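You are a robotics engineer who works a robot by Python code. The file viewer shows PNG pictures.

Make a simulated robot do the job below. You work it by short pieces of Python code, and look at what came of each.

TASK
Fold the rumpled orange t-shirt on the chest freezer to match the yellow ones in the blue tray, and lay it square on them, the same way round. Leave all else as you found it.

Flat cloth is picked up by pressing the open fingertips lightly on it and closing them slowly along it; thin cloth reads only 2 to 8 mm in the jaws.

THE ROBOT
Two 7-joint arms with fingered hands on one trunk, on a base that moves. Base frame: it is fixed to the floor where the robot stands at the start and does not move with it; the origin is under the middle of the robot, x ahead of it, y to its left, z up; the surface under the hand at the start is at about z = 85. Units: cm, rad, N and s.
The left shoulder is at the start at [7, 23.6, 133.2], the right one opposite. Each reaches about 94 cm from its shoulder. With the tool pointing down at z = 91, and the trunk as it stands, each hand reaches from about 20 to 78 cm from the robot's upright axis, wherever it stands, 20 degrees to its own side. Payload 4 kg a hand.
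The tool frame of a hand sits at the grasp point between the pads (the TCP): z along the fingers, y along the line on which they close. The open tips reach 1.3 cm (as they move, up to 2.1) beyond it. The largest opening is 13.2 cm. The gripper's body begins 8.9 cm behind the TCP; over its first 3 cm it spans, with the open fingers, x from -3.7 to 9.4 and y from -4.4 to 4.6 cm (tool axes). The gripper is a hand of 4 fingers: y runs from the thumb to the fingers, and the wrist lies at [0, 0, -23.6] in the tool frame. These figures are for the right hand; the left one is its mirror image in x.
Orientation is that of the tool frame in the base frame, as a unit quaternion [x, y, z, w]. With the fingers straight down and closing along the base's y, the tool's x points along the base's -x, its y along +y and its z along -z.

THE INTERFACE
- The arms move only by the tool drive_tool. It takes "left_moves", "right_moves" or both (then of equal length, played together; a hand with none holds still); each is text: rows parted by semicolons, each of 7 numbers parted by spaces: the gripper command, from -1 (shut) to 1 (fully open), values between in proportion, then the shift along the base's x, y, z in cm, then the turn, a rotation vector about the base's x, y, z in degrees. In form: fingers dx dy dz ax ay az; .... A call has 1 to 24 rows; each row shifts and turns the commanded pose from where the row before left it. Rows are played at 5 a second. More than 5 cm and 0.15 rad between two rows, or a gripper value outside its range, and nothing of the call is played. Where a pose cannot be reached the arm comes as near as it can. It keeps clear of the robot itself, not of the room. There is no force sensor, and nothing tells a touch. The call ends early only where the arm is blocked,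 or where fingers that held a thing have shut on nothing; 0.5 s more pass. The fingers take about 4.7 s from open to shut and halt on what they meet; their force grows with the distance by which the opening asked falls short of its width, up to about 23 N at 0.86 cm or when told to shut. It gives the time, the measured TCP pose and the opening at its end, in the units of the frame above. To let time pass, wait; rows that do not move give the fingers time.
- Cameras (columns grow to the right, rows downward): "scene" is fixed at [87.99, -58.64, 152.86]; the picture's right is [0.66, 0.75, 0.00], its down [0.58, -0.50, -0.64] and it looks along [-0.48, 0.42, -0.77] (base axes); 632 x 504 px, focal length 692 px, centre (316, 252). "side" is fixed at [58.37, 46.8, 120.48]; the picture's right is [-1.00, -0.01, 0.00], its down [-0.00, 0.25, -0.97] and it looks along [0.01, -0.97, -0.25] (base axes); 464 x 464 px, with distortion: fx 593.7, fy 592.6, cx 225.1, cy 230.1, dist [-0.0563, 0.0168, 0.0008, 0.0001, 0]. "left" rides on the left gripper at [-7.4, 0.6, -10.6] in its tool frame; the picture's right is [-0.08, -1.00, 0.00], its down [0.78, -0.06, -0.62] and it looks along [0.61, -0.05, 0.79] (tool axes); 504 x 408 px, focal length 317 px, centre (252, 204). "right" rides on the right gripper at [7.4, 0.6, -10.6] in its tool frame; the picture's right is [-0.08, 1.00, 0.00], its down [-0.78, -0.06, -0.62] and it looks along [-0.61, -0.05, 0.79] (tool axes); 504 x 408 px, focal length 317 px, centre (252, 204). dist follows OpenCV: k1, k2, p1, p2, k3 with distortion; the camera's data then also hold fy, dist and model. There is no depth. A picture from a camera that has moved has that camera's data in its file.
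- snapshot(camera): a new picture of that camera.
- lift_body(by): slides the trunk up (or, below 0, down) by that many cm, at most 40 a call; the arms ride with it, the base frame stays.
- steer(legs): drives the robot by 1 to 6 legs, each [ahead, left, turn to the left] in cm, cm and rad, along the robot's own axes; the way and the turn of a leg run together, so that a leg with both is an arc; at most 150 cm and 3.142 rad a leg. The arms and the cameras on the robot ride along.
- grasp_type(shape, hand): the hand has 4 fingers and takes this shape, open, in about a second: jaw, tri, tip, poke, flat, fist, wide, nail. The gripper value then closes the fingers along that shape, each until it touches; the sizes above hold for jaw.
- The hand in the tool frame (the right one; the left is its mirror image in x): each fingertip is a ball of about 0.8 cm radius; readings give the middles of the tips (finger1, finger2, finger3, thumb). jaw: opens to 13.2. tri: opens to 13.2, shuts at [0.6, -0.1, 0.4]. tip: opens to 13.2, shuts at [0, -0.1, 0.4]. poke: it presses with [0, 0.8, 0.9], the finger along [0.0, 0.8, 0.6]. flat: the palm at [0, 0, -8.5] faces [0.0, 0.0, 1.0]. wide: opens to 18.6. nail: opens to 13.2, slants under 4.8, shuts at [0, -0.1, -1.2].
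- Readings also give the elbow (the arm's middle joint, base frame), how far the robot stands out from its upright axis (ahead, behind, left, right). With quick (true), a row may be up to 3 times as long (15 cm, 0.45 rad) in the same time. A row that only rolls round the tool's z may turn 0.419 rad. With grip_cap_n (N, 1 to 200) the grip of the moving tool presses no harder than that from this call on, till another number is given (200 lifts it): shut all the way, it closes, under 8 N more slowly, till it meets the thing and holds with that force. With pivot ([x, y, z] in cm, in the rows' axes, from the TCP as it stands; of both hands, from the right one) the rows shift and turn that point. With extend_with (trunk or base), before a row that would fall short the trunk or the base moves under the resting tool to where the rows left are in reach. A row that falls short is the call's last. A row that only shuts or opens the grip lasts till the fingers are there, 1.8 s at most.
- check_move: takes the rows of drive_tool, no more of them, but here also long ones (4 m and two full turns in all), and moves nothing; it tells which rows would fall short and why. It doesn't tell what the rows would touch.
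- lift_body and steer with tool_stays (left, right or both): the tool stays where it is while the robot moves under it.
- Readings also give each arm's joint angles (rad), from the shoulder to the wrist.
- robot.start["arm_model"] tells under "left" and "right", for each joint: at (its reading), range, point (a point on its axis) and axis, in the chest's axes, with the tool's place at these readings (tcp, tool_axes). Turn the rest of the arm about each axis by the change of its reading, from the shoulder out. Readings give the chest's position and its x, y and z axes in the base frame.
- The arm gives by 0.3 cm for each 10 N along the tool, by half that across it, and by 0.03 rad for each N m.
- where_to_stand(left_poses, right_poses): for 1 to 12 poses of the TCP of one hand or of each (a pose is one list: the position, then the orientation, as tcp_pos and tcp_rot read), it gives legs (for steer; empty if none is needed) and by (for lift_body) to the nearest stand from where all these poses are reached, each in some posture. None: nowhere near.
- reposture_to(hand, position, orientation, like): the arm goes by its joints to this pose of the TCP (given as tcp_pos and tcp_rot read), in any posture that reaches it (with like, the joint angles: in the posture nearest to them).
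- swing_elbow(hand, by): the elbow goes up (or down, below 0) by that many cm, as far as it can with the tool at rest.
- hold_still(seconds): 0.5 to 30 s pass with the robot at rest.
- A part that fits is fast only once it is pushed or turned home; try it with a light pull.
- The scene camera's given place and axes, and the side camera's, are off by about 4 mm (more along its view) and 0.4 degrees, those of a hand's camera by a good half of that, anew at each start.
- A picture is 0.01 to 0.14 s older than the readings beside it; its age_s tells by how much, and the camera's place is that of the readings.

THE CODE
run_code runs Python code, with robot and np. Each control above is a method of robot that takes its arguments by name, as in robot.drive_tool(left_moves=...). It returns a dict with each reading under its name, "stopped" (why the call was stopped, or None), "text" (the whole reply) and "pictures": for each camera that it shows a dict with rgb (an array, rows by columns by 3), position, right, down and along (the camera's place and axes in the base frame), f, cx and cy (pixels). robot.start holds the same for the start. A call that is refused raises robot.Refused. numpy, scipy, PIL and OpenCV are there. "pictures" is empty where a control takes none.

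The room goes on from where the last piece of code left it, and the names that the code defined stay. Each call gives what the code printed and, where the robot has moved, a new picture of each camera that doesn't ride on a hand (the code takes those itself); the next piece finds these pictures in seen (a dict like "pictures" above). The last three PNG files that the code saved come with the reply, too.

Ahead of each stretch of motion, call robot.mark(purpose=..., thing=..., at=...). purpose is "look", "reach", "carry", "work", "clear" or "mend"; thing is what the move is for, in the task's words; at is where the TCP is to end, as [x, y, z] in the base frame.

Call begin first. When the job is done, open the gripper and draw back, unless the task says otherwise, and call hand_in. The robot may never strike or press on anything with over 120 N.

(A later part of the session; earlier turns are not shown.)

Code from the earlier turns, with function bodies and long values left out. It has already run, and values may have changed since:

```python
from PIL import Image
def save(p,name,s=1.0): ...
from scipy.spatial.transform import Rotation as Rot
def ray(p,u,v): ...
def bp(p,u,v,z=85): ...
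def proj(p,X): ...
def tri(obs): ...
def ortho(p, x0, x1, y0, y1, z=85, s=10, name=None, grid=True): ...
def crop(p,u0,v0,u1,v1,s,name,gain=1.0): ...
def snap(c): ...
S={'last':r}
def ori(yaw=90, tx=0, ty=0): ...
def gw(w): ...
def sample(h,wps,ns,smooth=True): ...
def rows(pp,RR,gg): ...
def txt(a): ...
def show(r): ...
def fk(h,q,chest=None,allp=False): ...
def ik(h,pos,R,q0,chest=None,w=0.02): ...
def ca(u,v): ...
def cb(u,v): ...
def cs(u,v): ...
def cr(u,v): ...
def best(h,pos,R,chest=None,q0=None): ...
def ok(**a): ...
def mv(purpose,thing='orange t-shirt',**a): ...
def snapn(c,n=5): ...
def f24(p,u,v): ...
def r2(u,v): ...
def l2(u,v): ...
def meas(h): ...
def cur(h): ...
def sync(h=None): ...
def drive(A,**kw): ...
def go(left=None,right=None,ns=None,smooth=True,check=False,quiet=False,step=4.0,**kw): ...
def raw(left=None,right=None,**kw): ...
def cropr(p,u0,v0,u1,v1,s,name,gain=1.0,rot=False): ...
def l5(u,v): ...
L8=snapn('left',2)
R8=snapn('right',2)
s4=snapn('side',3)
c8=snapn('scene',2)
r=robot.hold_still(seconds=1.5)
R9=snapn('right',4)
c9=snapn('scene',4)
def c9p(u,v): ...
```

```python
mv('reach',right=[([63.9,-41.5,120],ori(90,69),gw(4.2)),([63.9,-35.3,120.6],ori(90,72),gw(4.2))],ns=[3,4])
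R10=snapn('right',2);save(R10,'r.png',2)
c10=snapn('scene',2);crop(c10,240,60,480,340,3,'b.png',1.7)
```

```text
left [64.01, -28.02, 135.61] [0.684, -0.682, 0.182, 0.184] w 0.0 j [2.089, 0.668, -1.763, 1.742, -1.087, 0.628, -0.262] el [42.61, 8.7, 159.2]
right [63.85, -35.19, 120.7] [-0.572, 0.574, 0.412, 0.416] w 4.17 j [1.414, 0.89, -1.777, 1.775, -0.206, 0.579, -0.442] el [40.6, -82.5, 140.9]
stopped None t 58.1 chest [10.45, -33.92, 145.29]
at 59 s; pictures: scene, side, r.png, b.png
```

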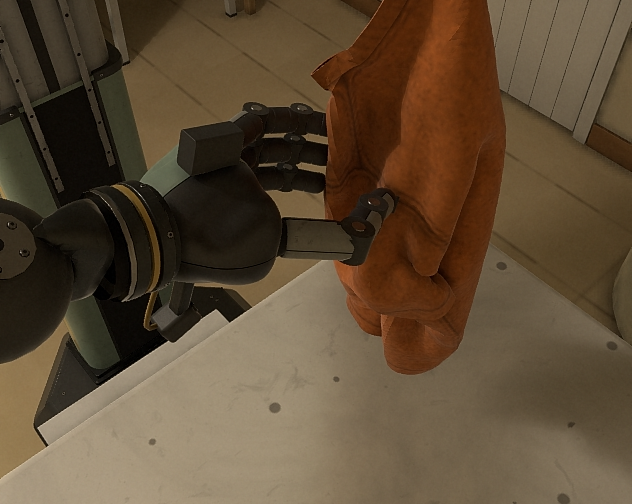

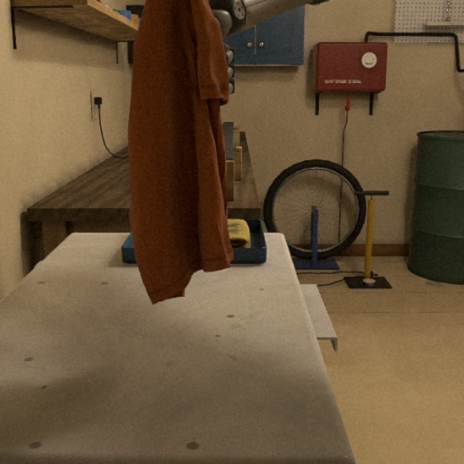

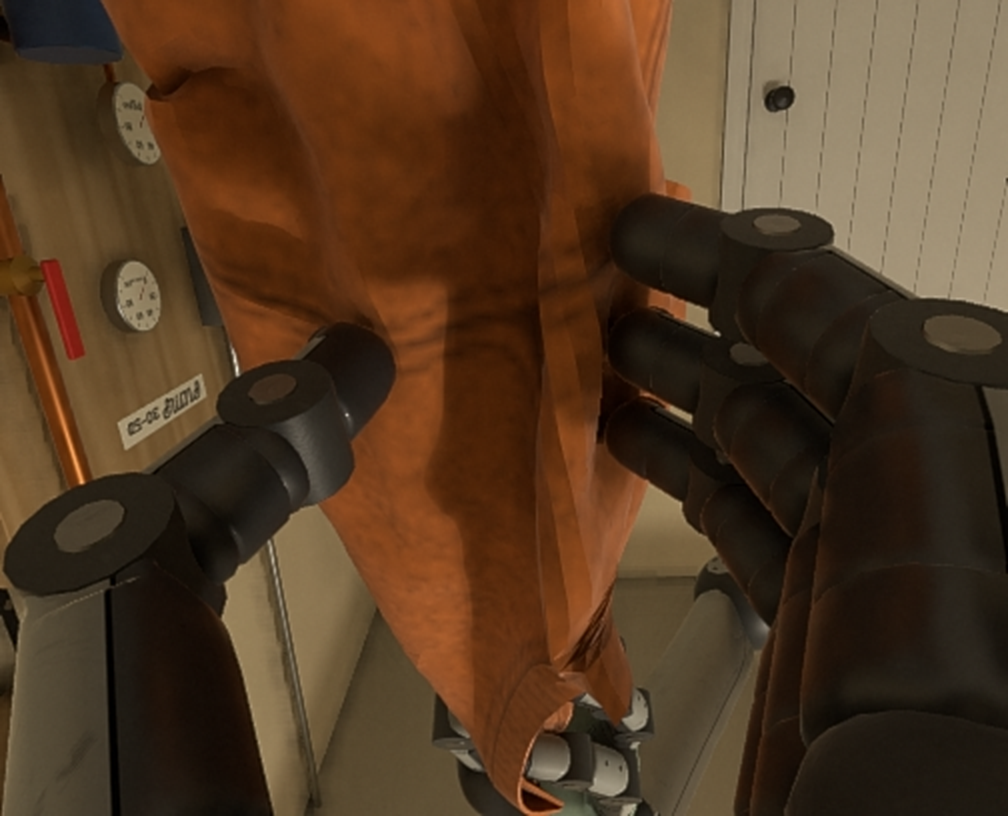

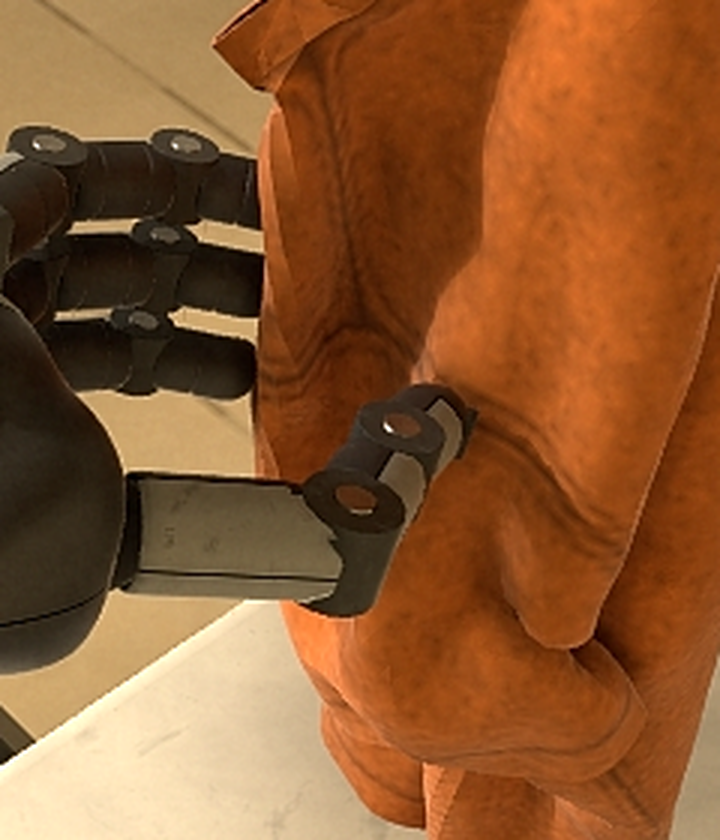

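```python
robot.mark(purpose="reach",thing="orange t-shirt",at=[63.7,-34.9,120.6])
r=raw(right=[[gw(3.2),-0.1,0.25,0,0,0,0],[gw(2.2),-0.1,0.15,0,0,0,0],[-1,0,0,0,0,0,0],[-1,0,0,0,0,0,0]])
print(r['right_fingertips'])
R10=snapn('right',2);save(R10,'r.png',2)
c10=snapn('scene',2);crop(c10,240,60,480,340,3,'b.png',1.7)
```

```text
left [64.01, -28.01, 135.61] [0.684, -0.682, 0.182, 0.184] w 0.0 j [2.089, 0.668, -1.763, 1.742, -1.087, 0.628, -0.262] el [42.61, 8.7, 159.2]
right [63.64, -34.76, 120.63] [-0.572, 0.575, 0.411, 0.417] w 0.0 j [1.41, 0.885, -1.775, 1.784, -0.204, 0.565, -0.44] el [40.71, -82.39, 140.79]
stopped None t 61.3 chest [10.44, -33.91, 145.28]
[[2.33, -0.71, 0.02], [0.06, 1.29, 0.96], [-2.33, -0.81, 0.0], [0.01, -0.07, 0.22]]
at 62 s; pictures: scene, side, r.png, b.png
```

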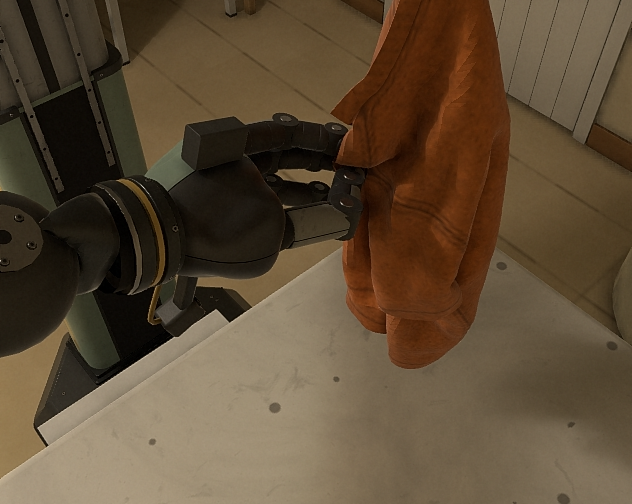

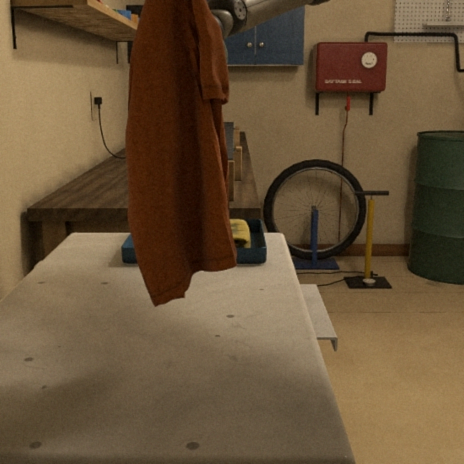

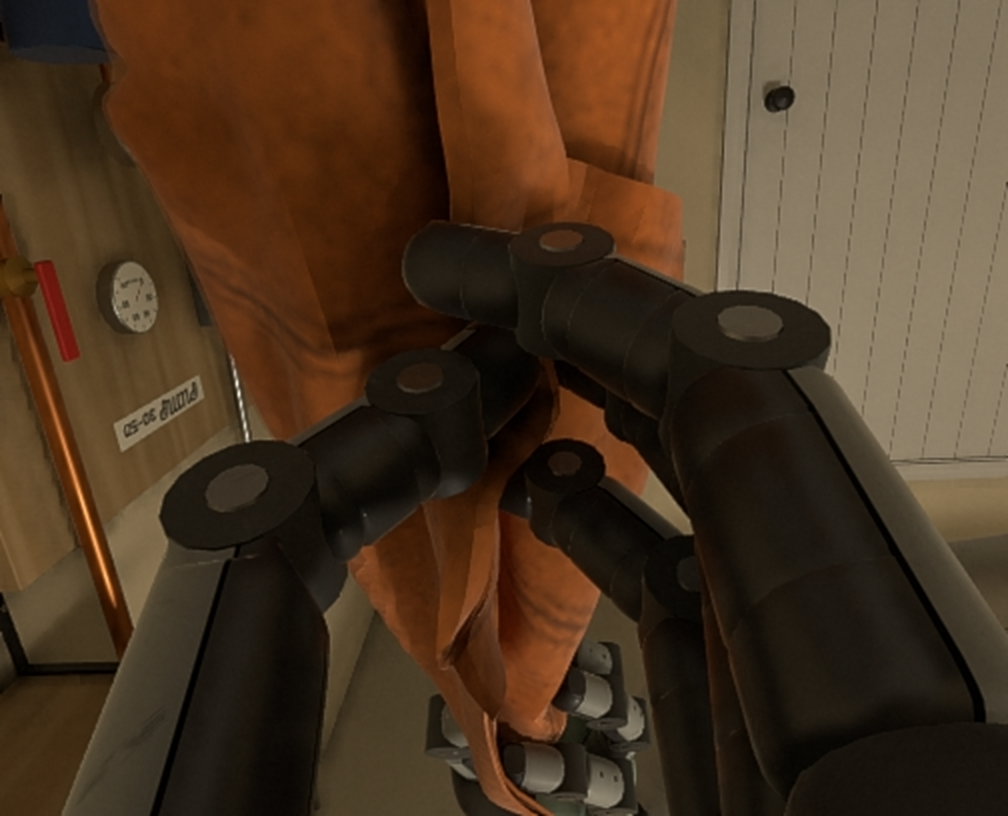

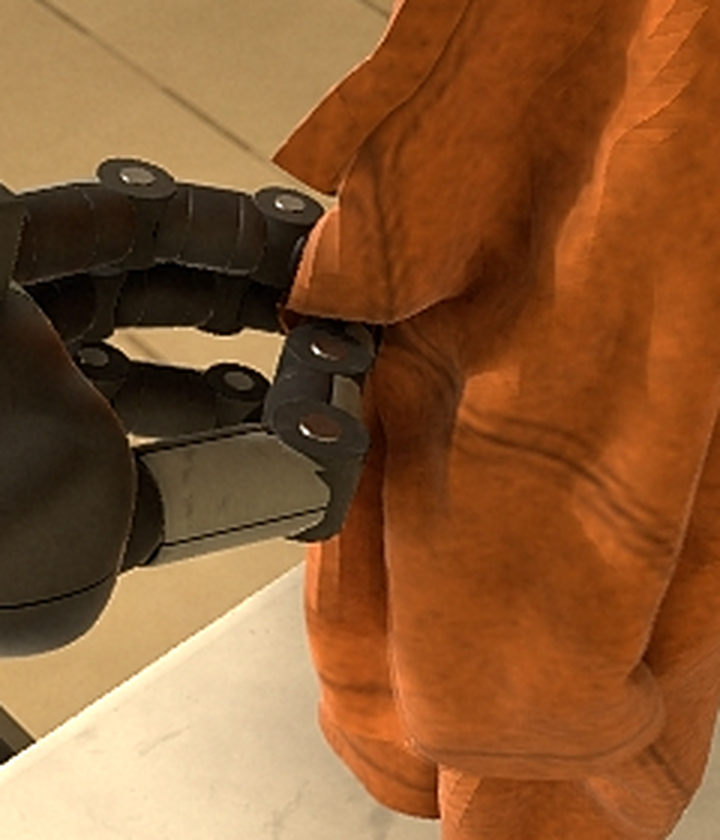

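```python
mv('carry',left=[([64,-26.5,135],ori(90,-27),-1),([64,-24.5,134],ori(90,-23),-1),([64,-23.5,133],ori(90,-20),-1)],right=[([63.8,-41,123.5],ori(90,54),-1),([64,-44.3,128],ori(90,36),-1),([64,-44.8,131.5],ori(90,20),-1)],ns=[3,3,3])
def views(n=2):
    global Lx,Rx,sx,cx
    Lx=snapn('left',n);Rx=snapn('right',n);sx=snapn('side',3);cx=snapn('scene',n)
    Image.fromarray(np.clip(np.hstack([Lx['rgb'],Rx['rgb']])*1.35,0,255).astype(np.uint8)).resize((1512,612),Image.LANCZOS).save('l.png')
views()
crop(sx,90,0,320,360,3,'a.png',1.7);crop(cx,130,0,560,504,2,'b.png',1.5)
```

```text
left [64.02, -23.36, 133.14] [-0.695, 0.697, -0.123, -0.125] w 0.0 j [2.161, 0.635, -1.878, 1.731, -1.19, 0.623, -0.353] el [42.19, 7.8, 160.9]
right [63.92, -44.54, 131.59] [-0.697, 0.697, 0.118, 0.122] w 0.0 j [2.152, 0.644, -1.904, 1.759, -1.155, 0.59, -0.34] el [42.1, -75.88, 160.61]
stopped None t 65.2 chest [10.43, -33.73, 145.17]
at 66 s; pictures: scene, side, l.png, a.png, b.png
```

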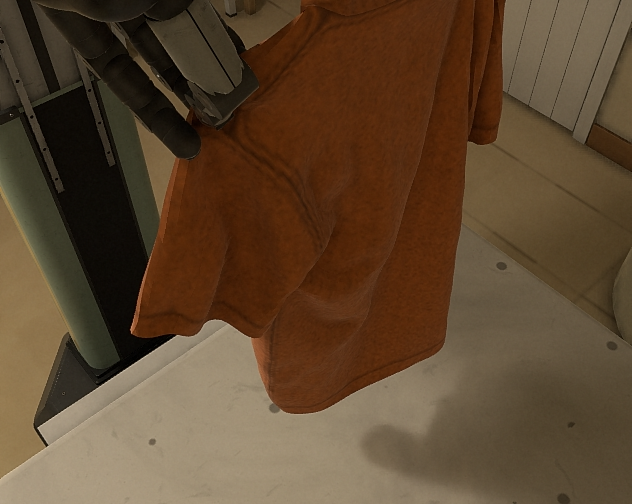

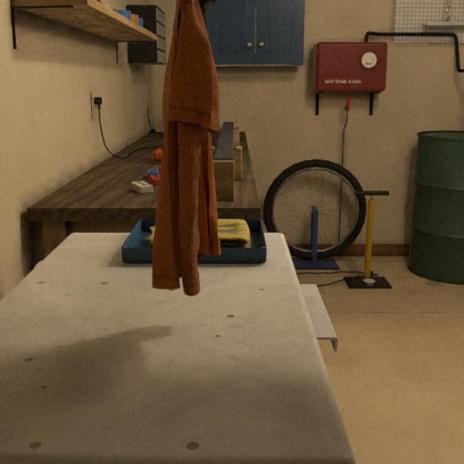

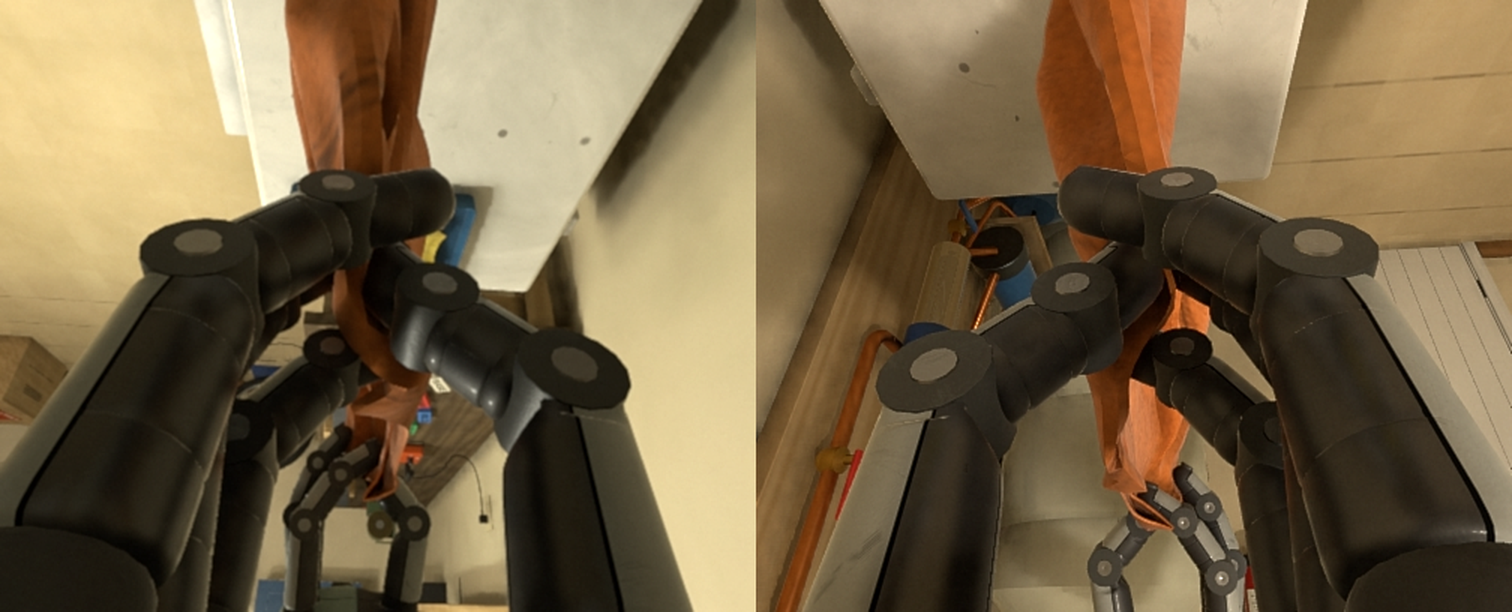

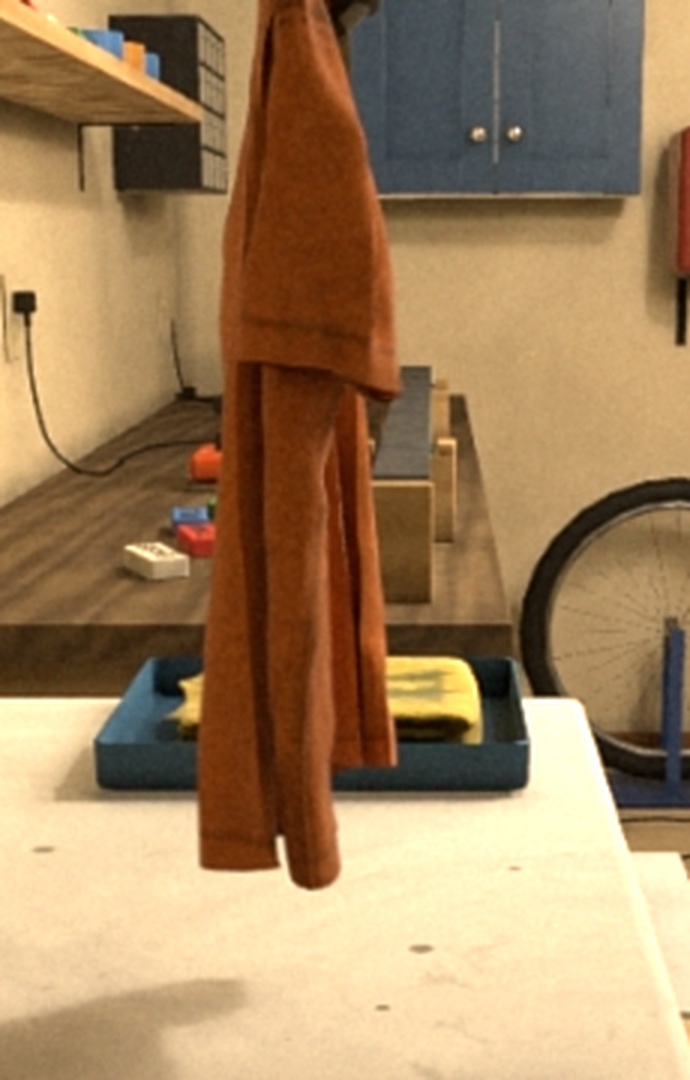

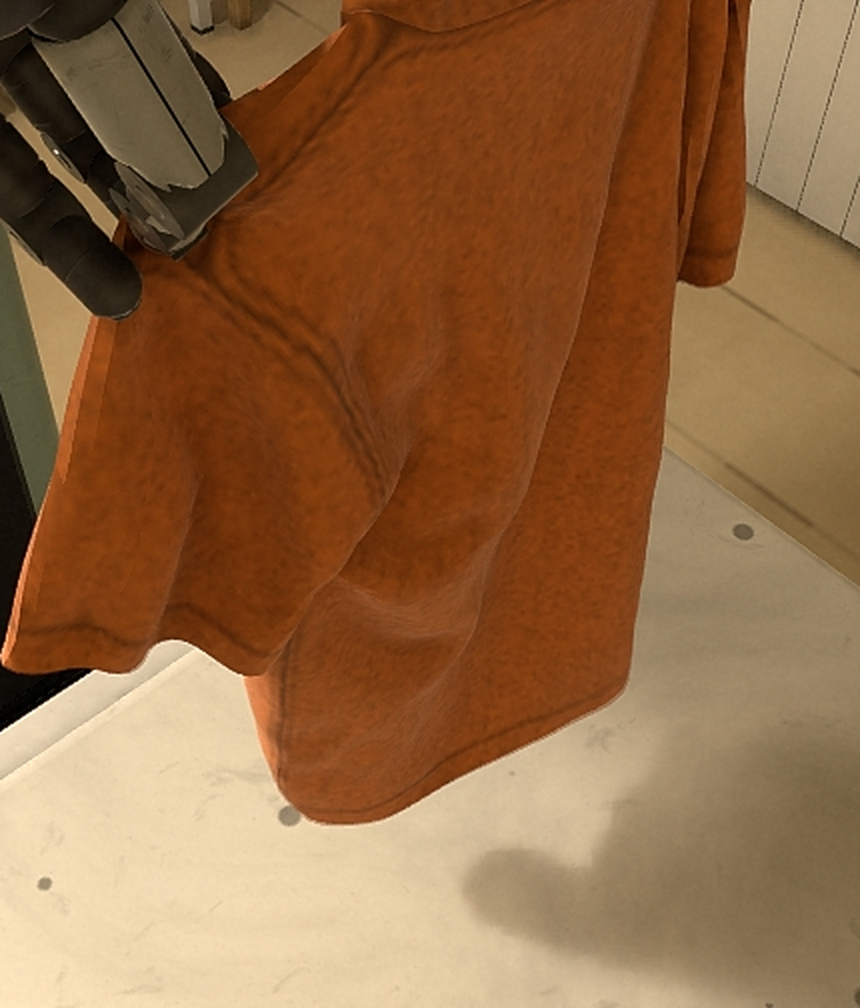

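```python
mv('work',right=[([64,-43,133.5],ori(90,24),-1),([64,-41,135],ori(90,28),-1),([64,-40,136],ori(90,32),-1)],left=[([64,-23.3,128],ori(90,-36),-1),([64,-26,122.5],ori(90,-52),-1),([64,-31,119.5],ori(90,-66),-1)],ns=[3,3,3])
robot.mark(purpose="clear",thing="orange t-shirt",at=[64,-21,113])
r=raw(left=[[gw(3),0,0,0,0,0,0]])
mv('reach',left=[([64,-22,114],ori(90,-66),gw(5))],ns=[5])
r=robot.hold_still(seconds=1.5);S['last']=r
L11=snapn('left',3);crop(L11,150,0,370,408,3,'a.png',1.7)
c11=snapn('scene',3);crop(c11,150,0,510,504,2,'b.png',1.5)
s11=snapn('side',3)
```

```text
left [64.08, -30.93, 119.62] [-0.593, 0.593, -0.384, -0.385] w 0.0 j [1.461, 0.902, -1.78, 1.775, -0.328, 0.565, -0.468] el [40.69, 15.0, 141.92]
right [64.0, -39.91, 136.02] [-0.68, 0.681, 0.19, 0.195] w 0.0 j [2.117, 0.686, -1.799, 1.759, -1.028, 0.646, -0.248] el [41.79, -77.12, 159.61]
stopped None t 70.6 chest [10.44, -33.83, 145.18]
left [64.05, -30.92, 119.62] [-0.593, 0.593, -0.384, -0.385] w 2.97 j [1.461, 0.902, -1.78, 1.775, -0.328, 0.565, -0.468] el [40.69, 15.0, 141.92]
right [63.97, -39.91, 136.02] [-0.68, 0.681, 0.19, 0.195] w 0.0 j [2.117, 0.686, -1.799, 1.759, -1.028, 0.646, -0.248] el [41.79, -77.12, 159.61]
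stopped None t 71.6 chest [10.43, -33.83, 145.18]
left [64.03, -22.0, 114.12] [-0.593, 0.594, -0.384, -0.385] w 4.96 j [1.398, 1.005, -1.841, 1.655, -0.333, 0.742, -0.646] el [37.69, 17.4, 140.8]
right [64.01, -39.88, 136.03] [-0.68, 0.681, 0.19, 0.195] w 0.0 j [2.117, 0.686, -1.799, 1.758, -1.028, 0.646, -0.25] el [41.79, -77.12, 159.61]
stopped None t 73.8 chest [10.44, -33.78, 145.19]
at 76 s; pictures: scene, side, a.png, b.png
```

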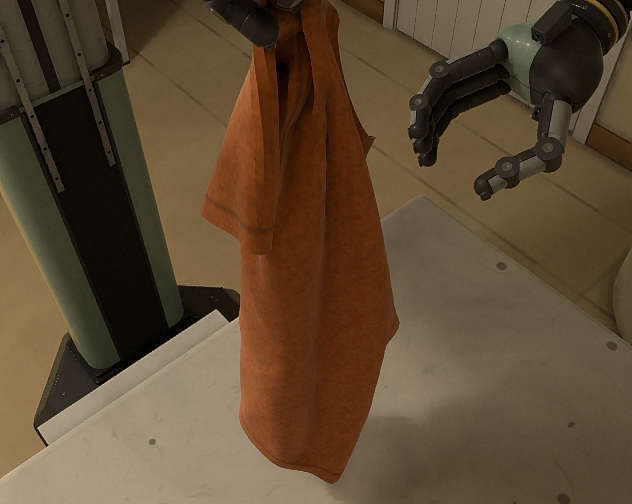

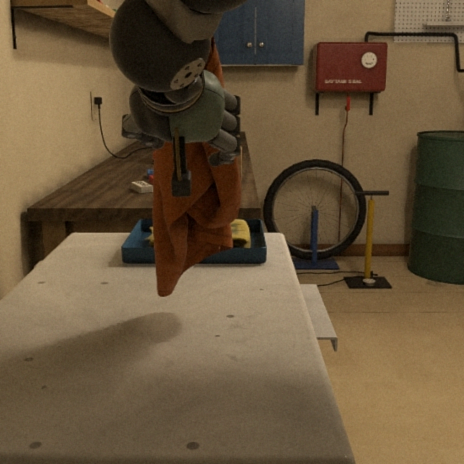

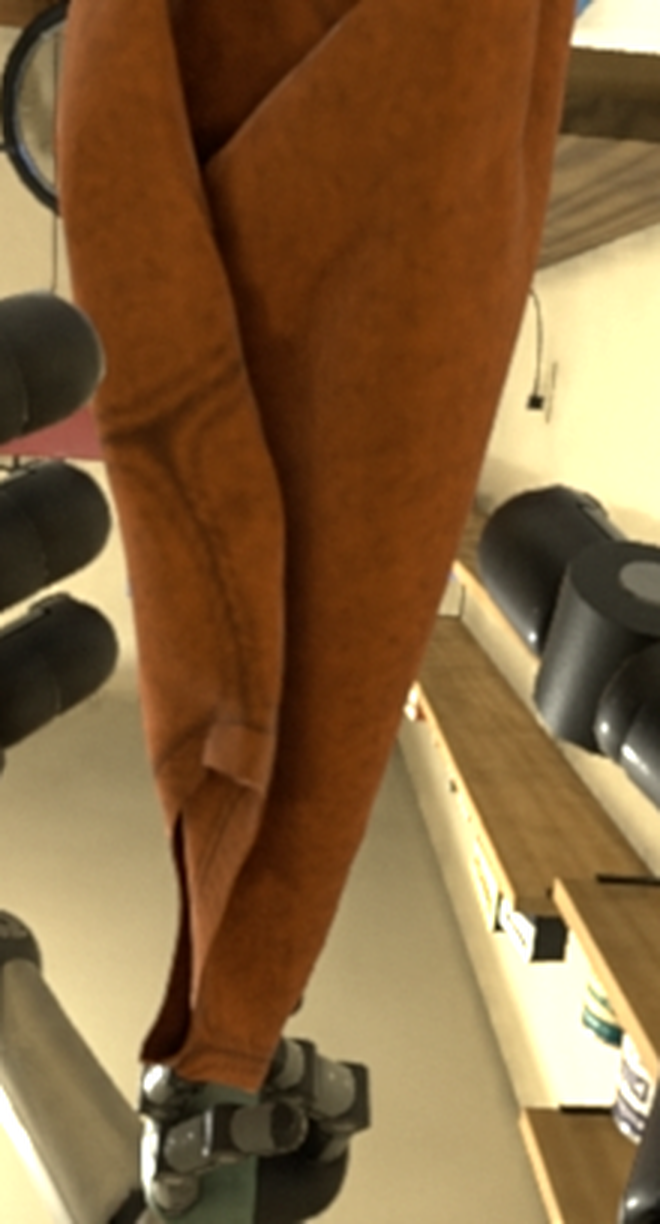

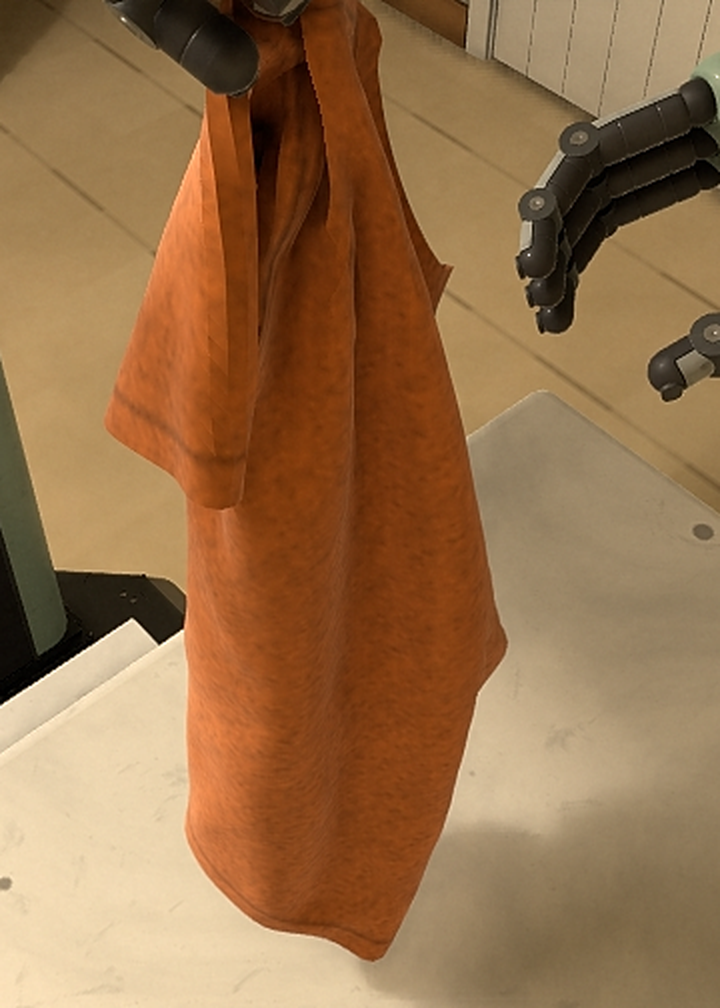

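```python
def l11(u,v): return (L11,150+u/3-.5,v/3-.5)
T,e=tri([l11(207,768),(c11,375.5,133)]);print(T,e)
print(tri([l11(143,1058),(c11,150+360/2,3)]))
for nm,(u,v) in dict(junc=(160,432),base=(245,725),mid=(205,540),backedge=(245,360),frontedge=(103,440)).items():
    d=ray(*l11(u,v));o=L11['position'];print(nm,[o+d*(y-o[1])/d[1] for y in (-30,-33,-36)])
```

```text
[ 62.35 -30.68 120.9 ] [0.03, 0.03]
(array([ 60.71, -33.65, 131.38]), [0.12, 0.12])
junc [array([ 61.02, -30.  , 113.01]), array([ 60.67, -33.  , 113.2 ]), array([ 60.32, -36.  , 113.38])]
base [array([ 63.19, -30.  , 119.52]), array([ 63.15, -33.  , 120.65]), array([ 63.12, -36.  , 121.78])]
mid [array([ 62.08, -30.  , 115.28]), array([ 61.88, -33.  , 115.79]), array([ 61.68, -36.  , 116.3 ])]
backedge [array([ 62.75, -30.  , 111.4 ]), array([ 62.64, -33.  , 111.35]), array([ 62.54, -36.  , 111.31])]
frontedge [array([ 59.82, -30.  , 113.26]), array([ 59.29, -33.  , 113.49]), array([ 58.77, -36.  , 113.71])]
at 76 s; pictures: none, as the robot has not moved
```

```python
mv('reach',left=[([59.5,-27.5,112.5],Rot.from_euler('z',12,degrees=True)*ori(90,-72),gw(4.5))],ns=[5])
L12=snapn('left',3);save(L12,'l.png',2.4);print(L12['position'],L11['position'])
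```

```text
left [59.47, -27.56, 112.69] [0.63, -0.507, 0.456, 0.372] w 4.49 j [1.199, 1.079, -1.824, 1.93, -0.035, 0.387, -0.557] el [34.5, 18.8, 137.5]
right [63.97, -39.93, 136.04] [0.681, -0.68, -0.19, -0.195] w 0.0 j [2.117, 0.686, -1.799, 1.754, -1.028, 0.648, -0.25] el [41.79, -77.12, 159.61]
stopped None t 77.7 chest [10.36, -33.83, 145.16]
[ 56.31 -15.58 108.96] [ 63.45  -9.31 111.73]
at 78 s; pictures: scene, side, l.png
```

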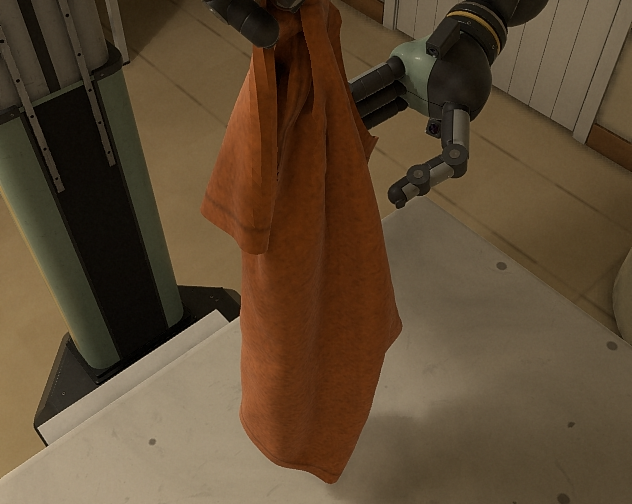

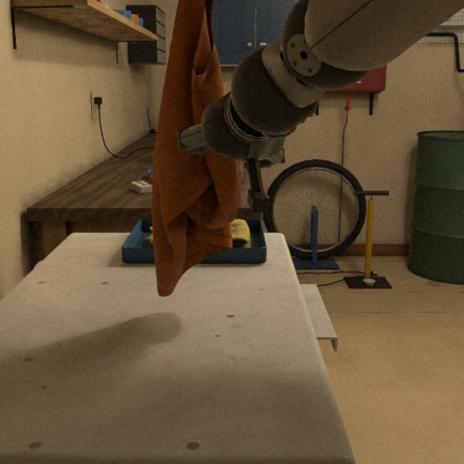

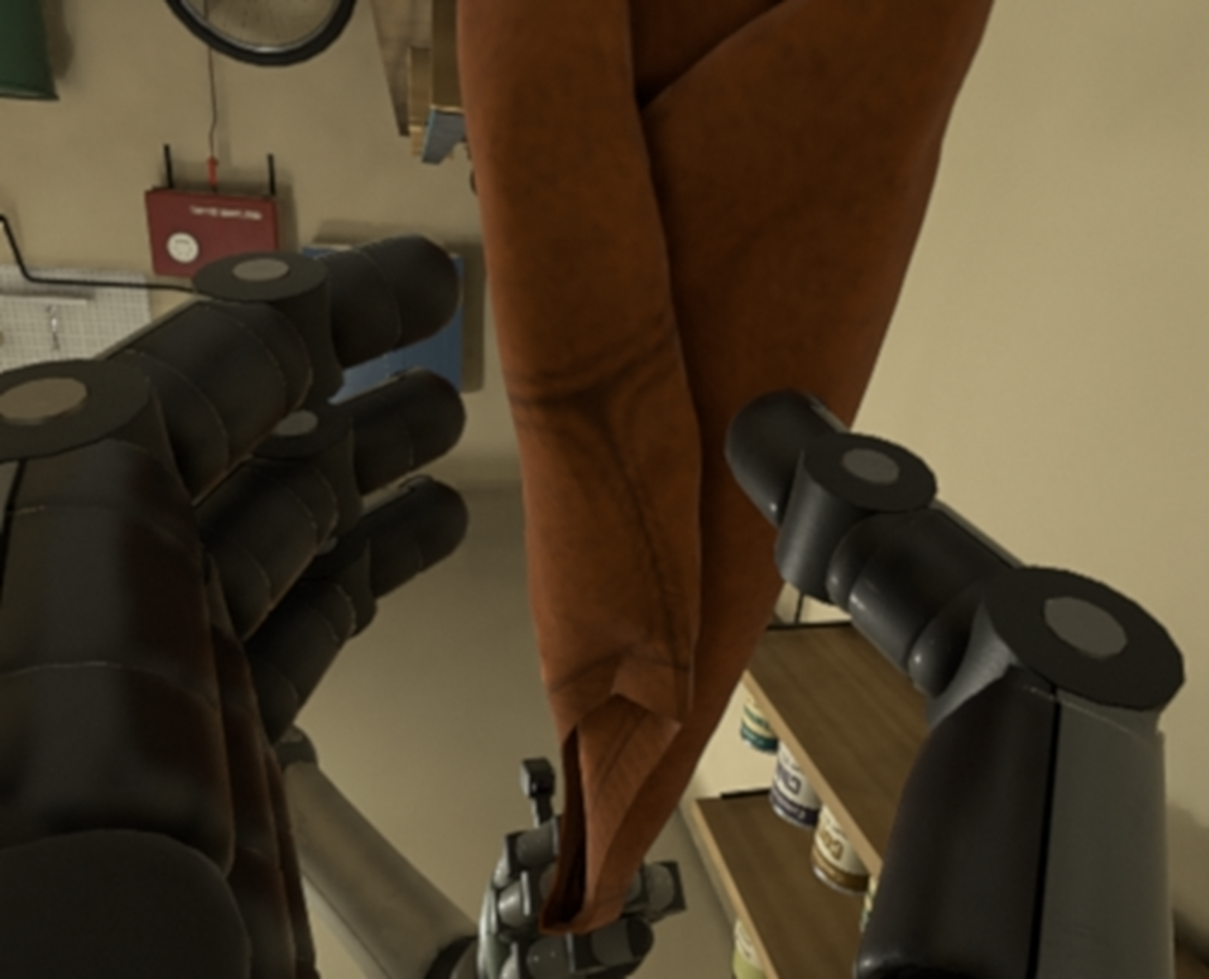

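```python
for n,a,b in [('junc',(160,432),(595,398)),('tip',(207,768),(613,693)),('base',(245,725),(672,665)),('back',(245,360),(678,325)),('tip2',(258,787),(680,722)),('front',(103,440),(512,398))]:
    print(n,tri([l11(*a),f24(L12,*b)]))
```

```text
junc (array([ 60.62, -33.41, 113.23]), [0.0, 0.0])
tip (array([ 62.11, -34.34, 122.54]), [0.04, 0.04])
base (array([ 63.16, -32.52, 120.48]), [0.01, 0.01])
back (array([ 62.62, -33.56, 111.37]), [0.02, 0.02])
tip2 (array([ 63.54, -32.28, 122.14]), [0.08, 0.08])
front (array([ 58.85, -35.37, 113.7 ]), [0.05, 0.05])
at 78 s; pictures: none, as the robot has not moved
```

```python
RL=Rot.from_euler('z',18,degrees=True)*ori(90,-72)
mv('reach',left=[([60.1,-31,113.6],RL,gw(5.0)),([61.2,-34.9,113.9],RL,gw(5.0))],ns=[3,3])
L13=snapn('left',2);save(L13,'l.png',2)
```

```text
left [61.21, -34.87, 113.96] [0.656, -0.476, 0.473, 0.345] w 5.01 j [1.166, 0.93, -1.763, 1.981, -0.007, 0.103, -0.487] el [38.12, 15.71, 135.49]
right [64.02, -39.96, 136.02] [-0.68, 0.681, 0.19, 0.195] w 0.0 j [2.117, 0.686, -1.799, 1.756, -1.028, 0.648, -0.25] el [41.79, -77.12, 159.61]
stopped None t 80.6 chest [10.41, -33.83, 145.17]
at 81 s; pictures: scene, side, l.png
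```

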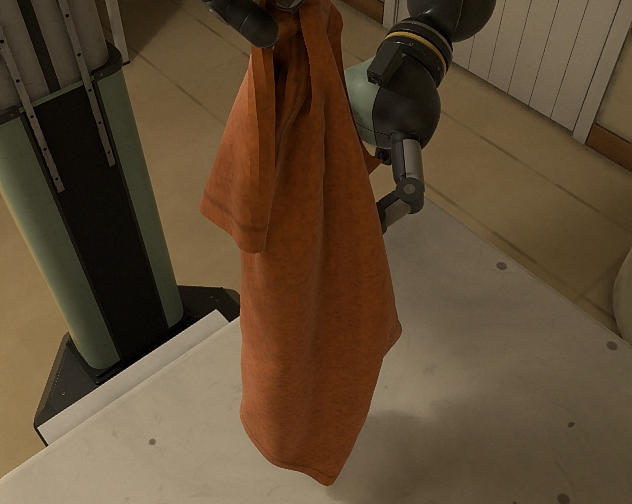

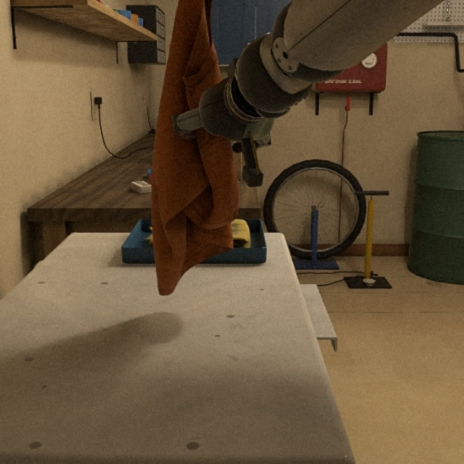

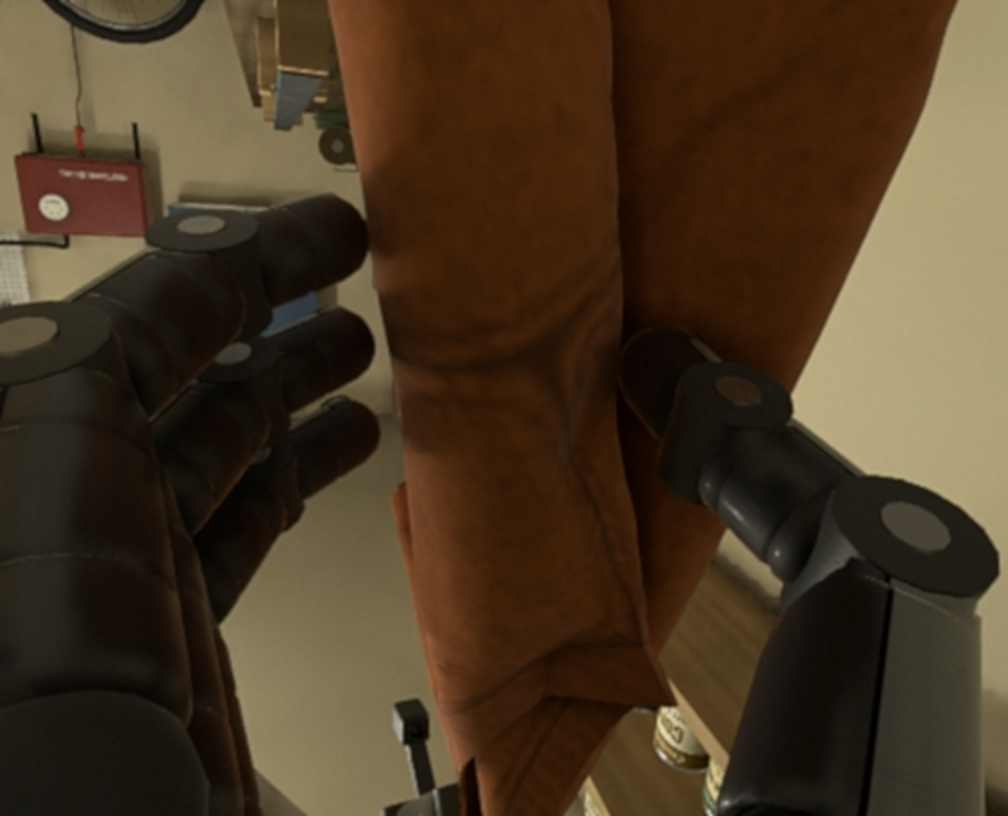

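```python
robot.mark(purpose="reach",thing="orange t-shirt",at=[61.3,-35.2,113.9])
r=raw(left=[[gw(4),0.05,-0.2,0,0,0,0],[gw(2.8),0.05,-0.1,0,0,0,0],[-1,0,0,0,0,0,0],[-1,0,0,0,0,0,0]])
print(r['left_fingertips'])
L13=snapn('left',2);save(L13,'l.png',2)
```

```text
left [61.29, -35.12, 114.01] [0.655, -0.477, 0.473, 0.345] w 0.0 j [1.166, 0.925, -1.759, 1.979, -0.009, 0.098, -0.485] el [38.2, 15.49, 135.51]
right [64.01, -39.94, 136.01] [-0.68, 0.681, 0.19, 0.195] w 0.0 j [2.117, 0.686, -1.799, 1.756, -1.028, 0.646, -0.25] el [41.79, -77.12, 159.61]
stopped None t 83.8 chest [10.4, -33.82, 145.17]
[[-2.32, -0.99, 0.04], [0.0, 0.88, 0.9], [2.39, -0.62, 0.09], [-0.03, -0.98, 0.39]]
at 84 s; pictures: scene, side, l.png
```

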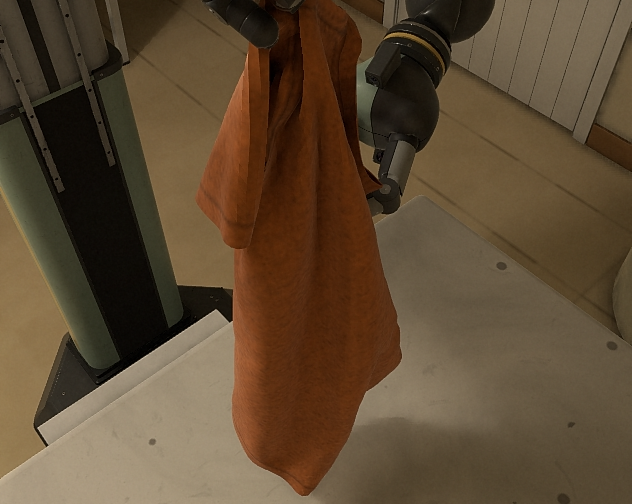

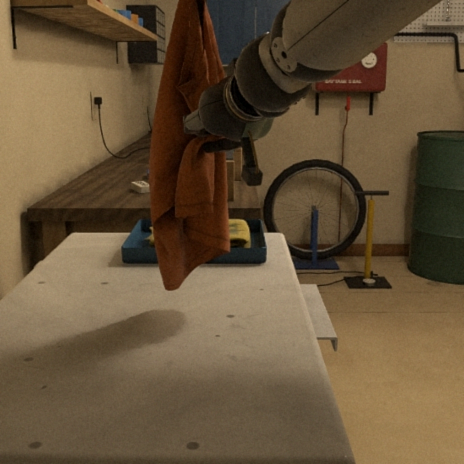

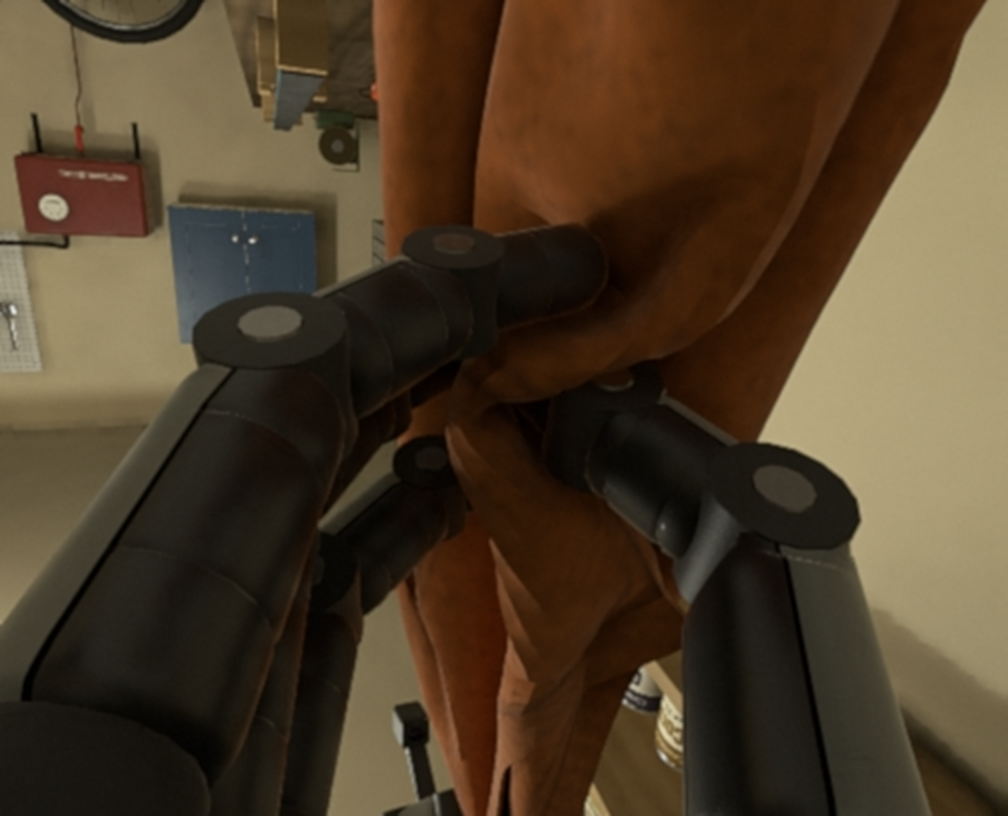

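```python
mv('carry',left=[([62.3,-27,118.5],Rot.from_euler('z',11,degrees=True)*ori(90,-54),-1),([63.4,-22.8,126],Rot.from_euler('z',4,degrees=True)*ori(90,-35),-1),([64,-21.8,132],ori(90,-20),-1)],right=[([64,-42.5,135],ori(90,28),-1),([64,-45,133.3],ori(90,24),-1),([64,-46.2,132],ori(90,20),-1)],ns=[4,4,3])
views()
crop(sx,90,0,320,360,3,'a.png',1.7);crop(cx,100,0,600,504,2,'b.png',1.5)
```

```text
left [63.99, -21.95, 132.15] [0.698, -0.696, 0.12, 0.122] w 0.0 j [2.115, 0.675, -1.84, 1.738, -1.239, 0.586, -0.394] el [42.22, 9.0, 159.6]
right [63.96, -46.21, 132.05] [0.697, -0.696, -0.121, -0.125] w 0.0 j [2.166, 0.672, -1.915, 1.759, -1.168, 0.604, -0.372] el [41.42, -76.8, 160.68]
stopped None t 87.3 chest [10.4, -34.01, 145.22]
at 88 s; pictures: scene, side, l.png, a.png, b.png
```

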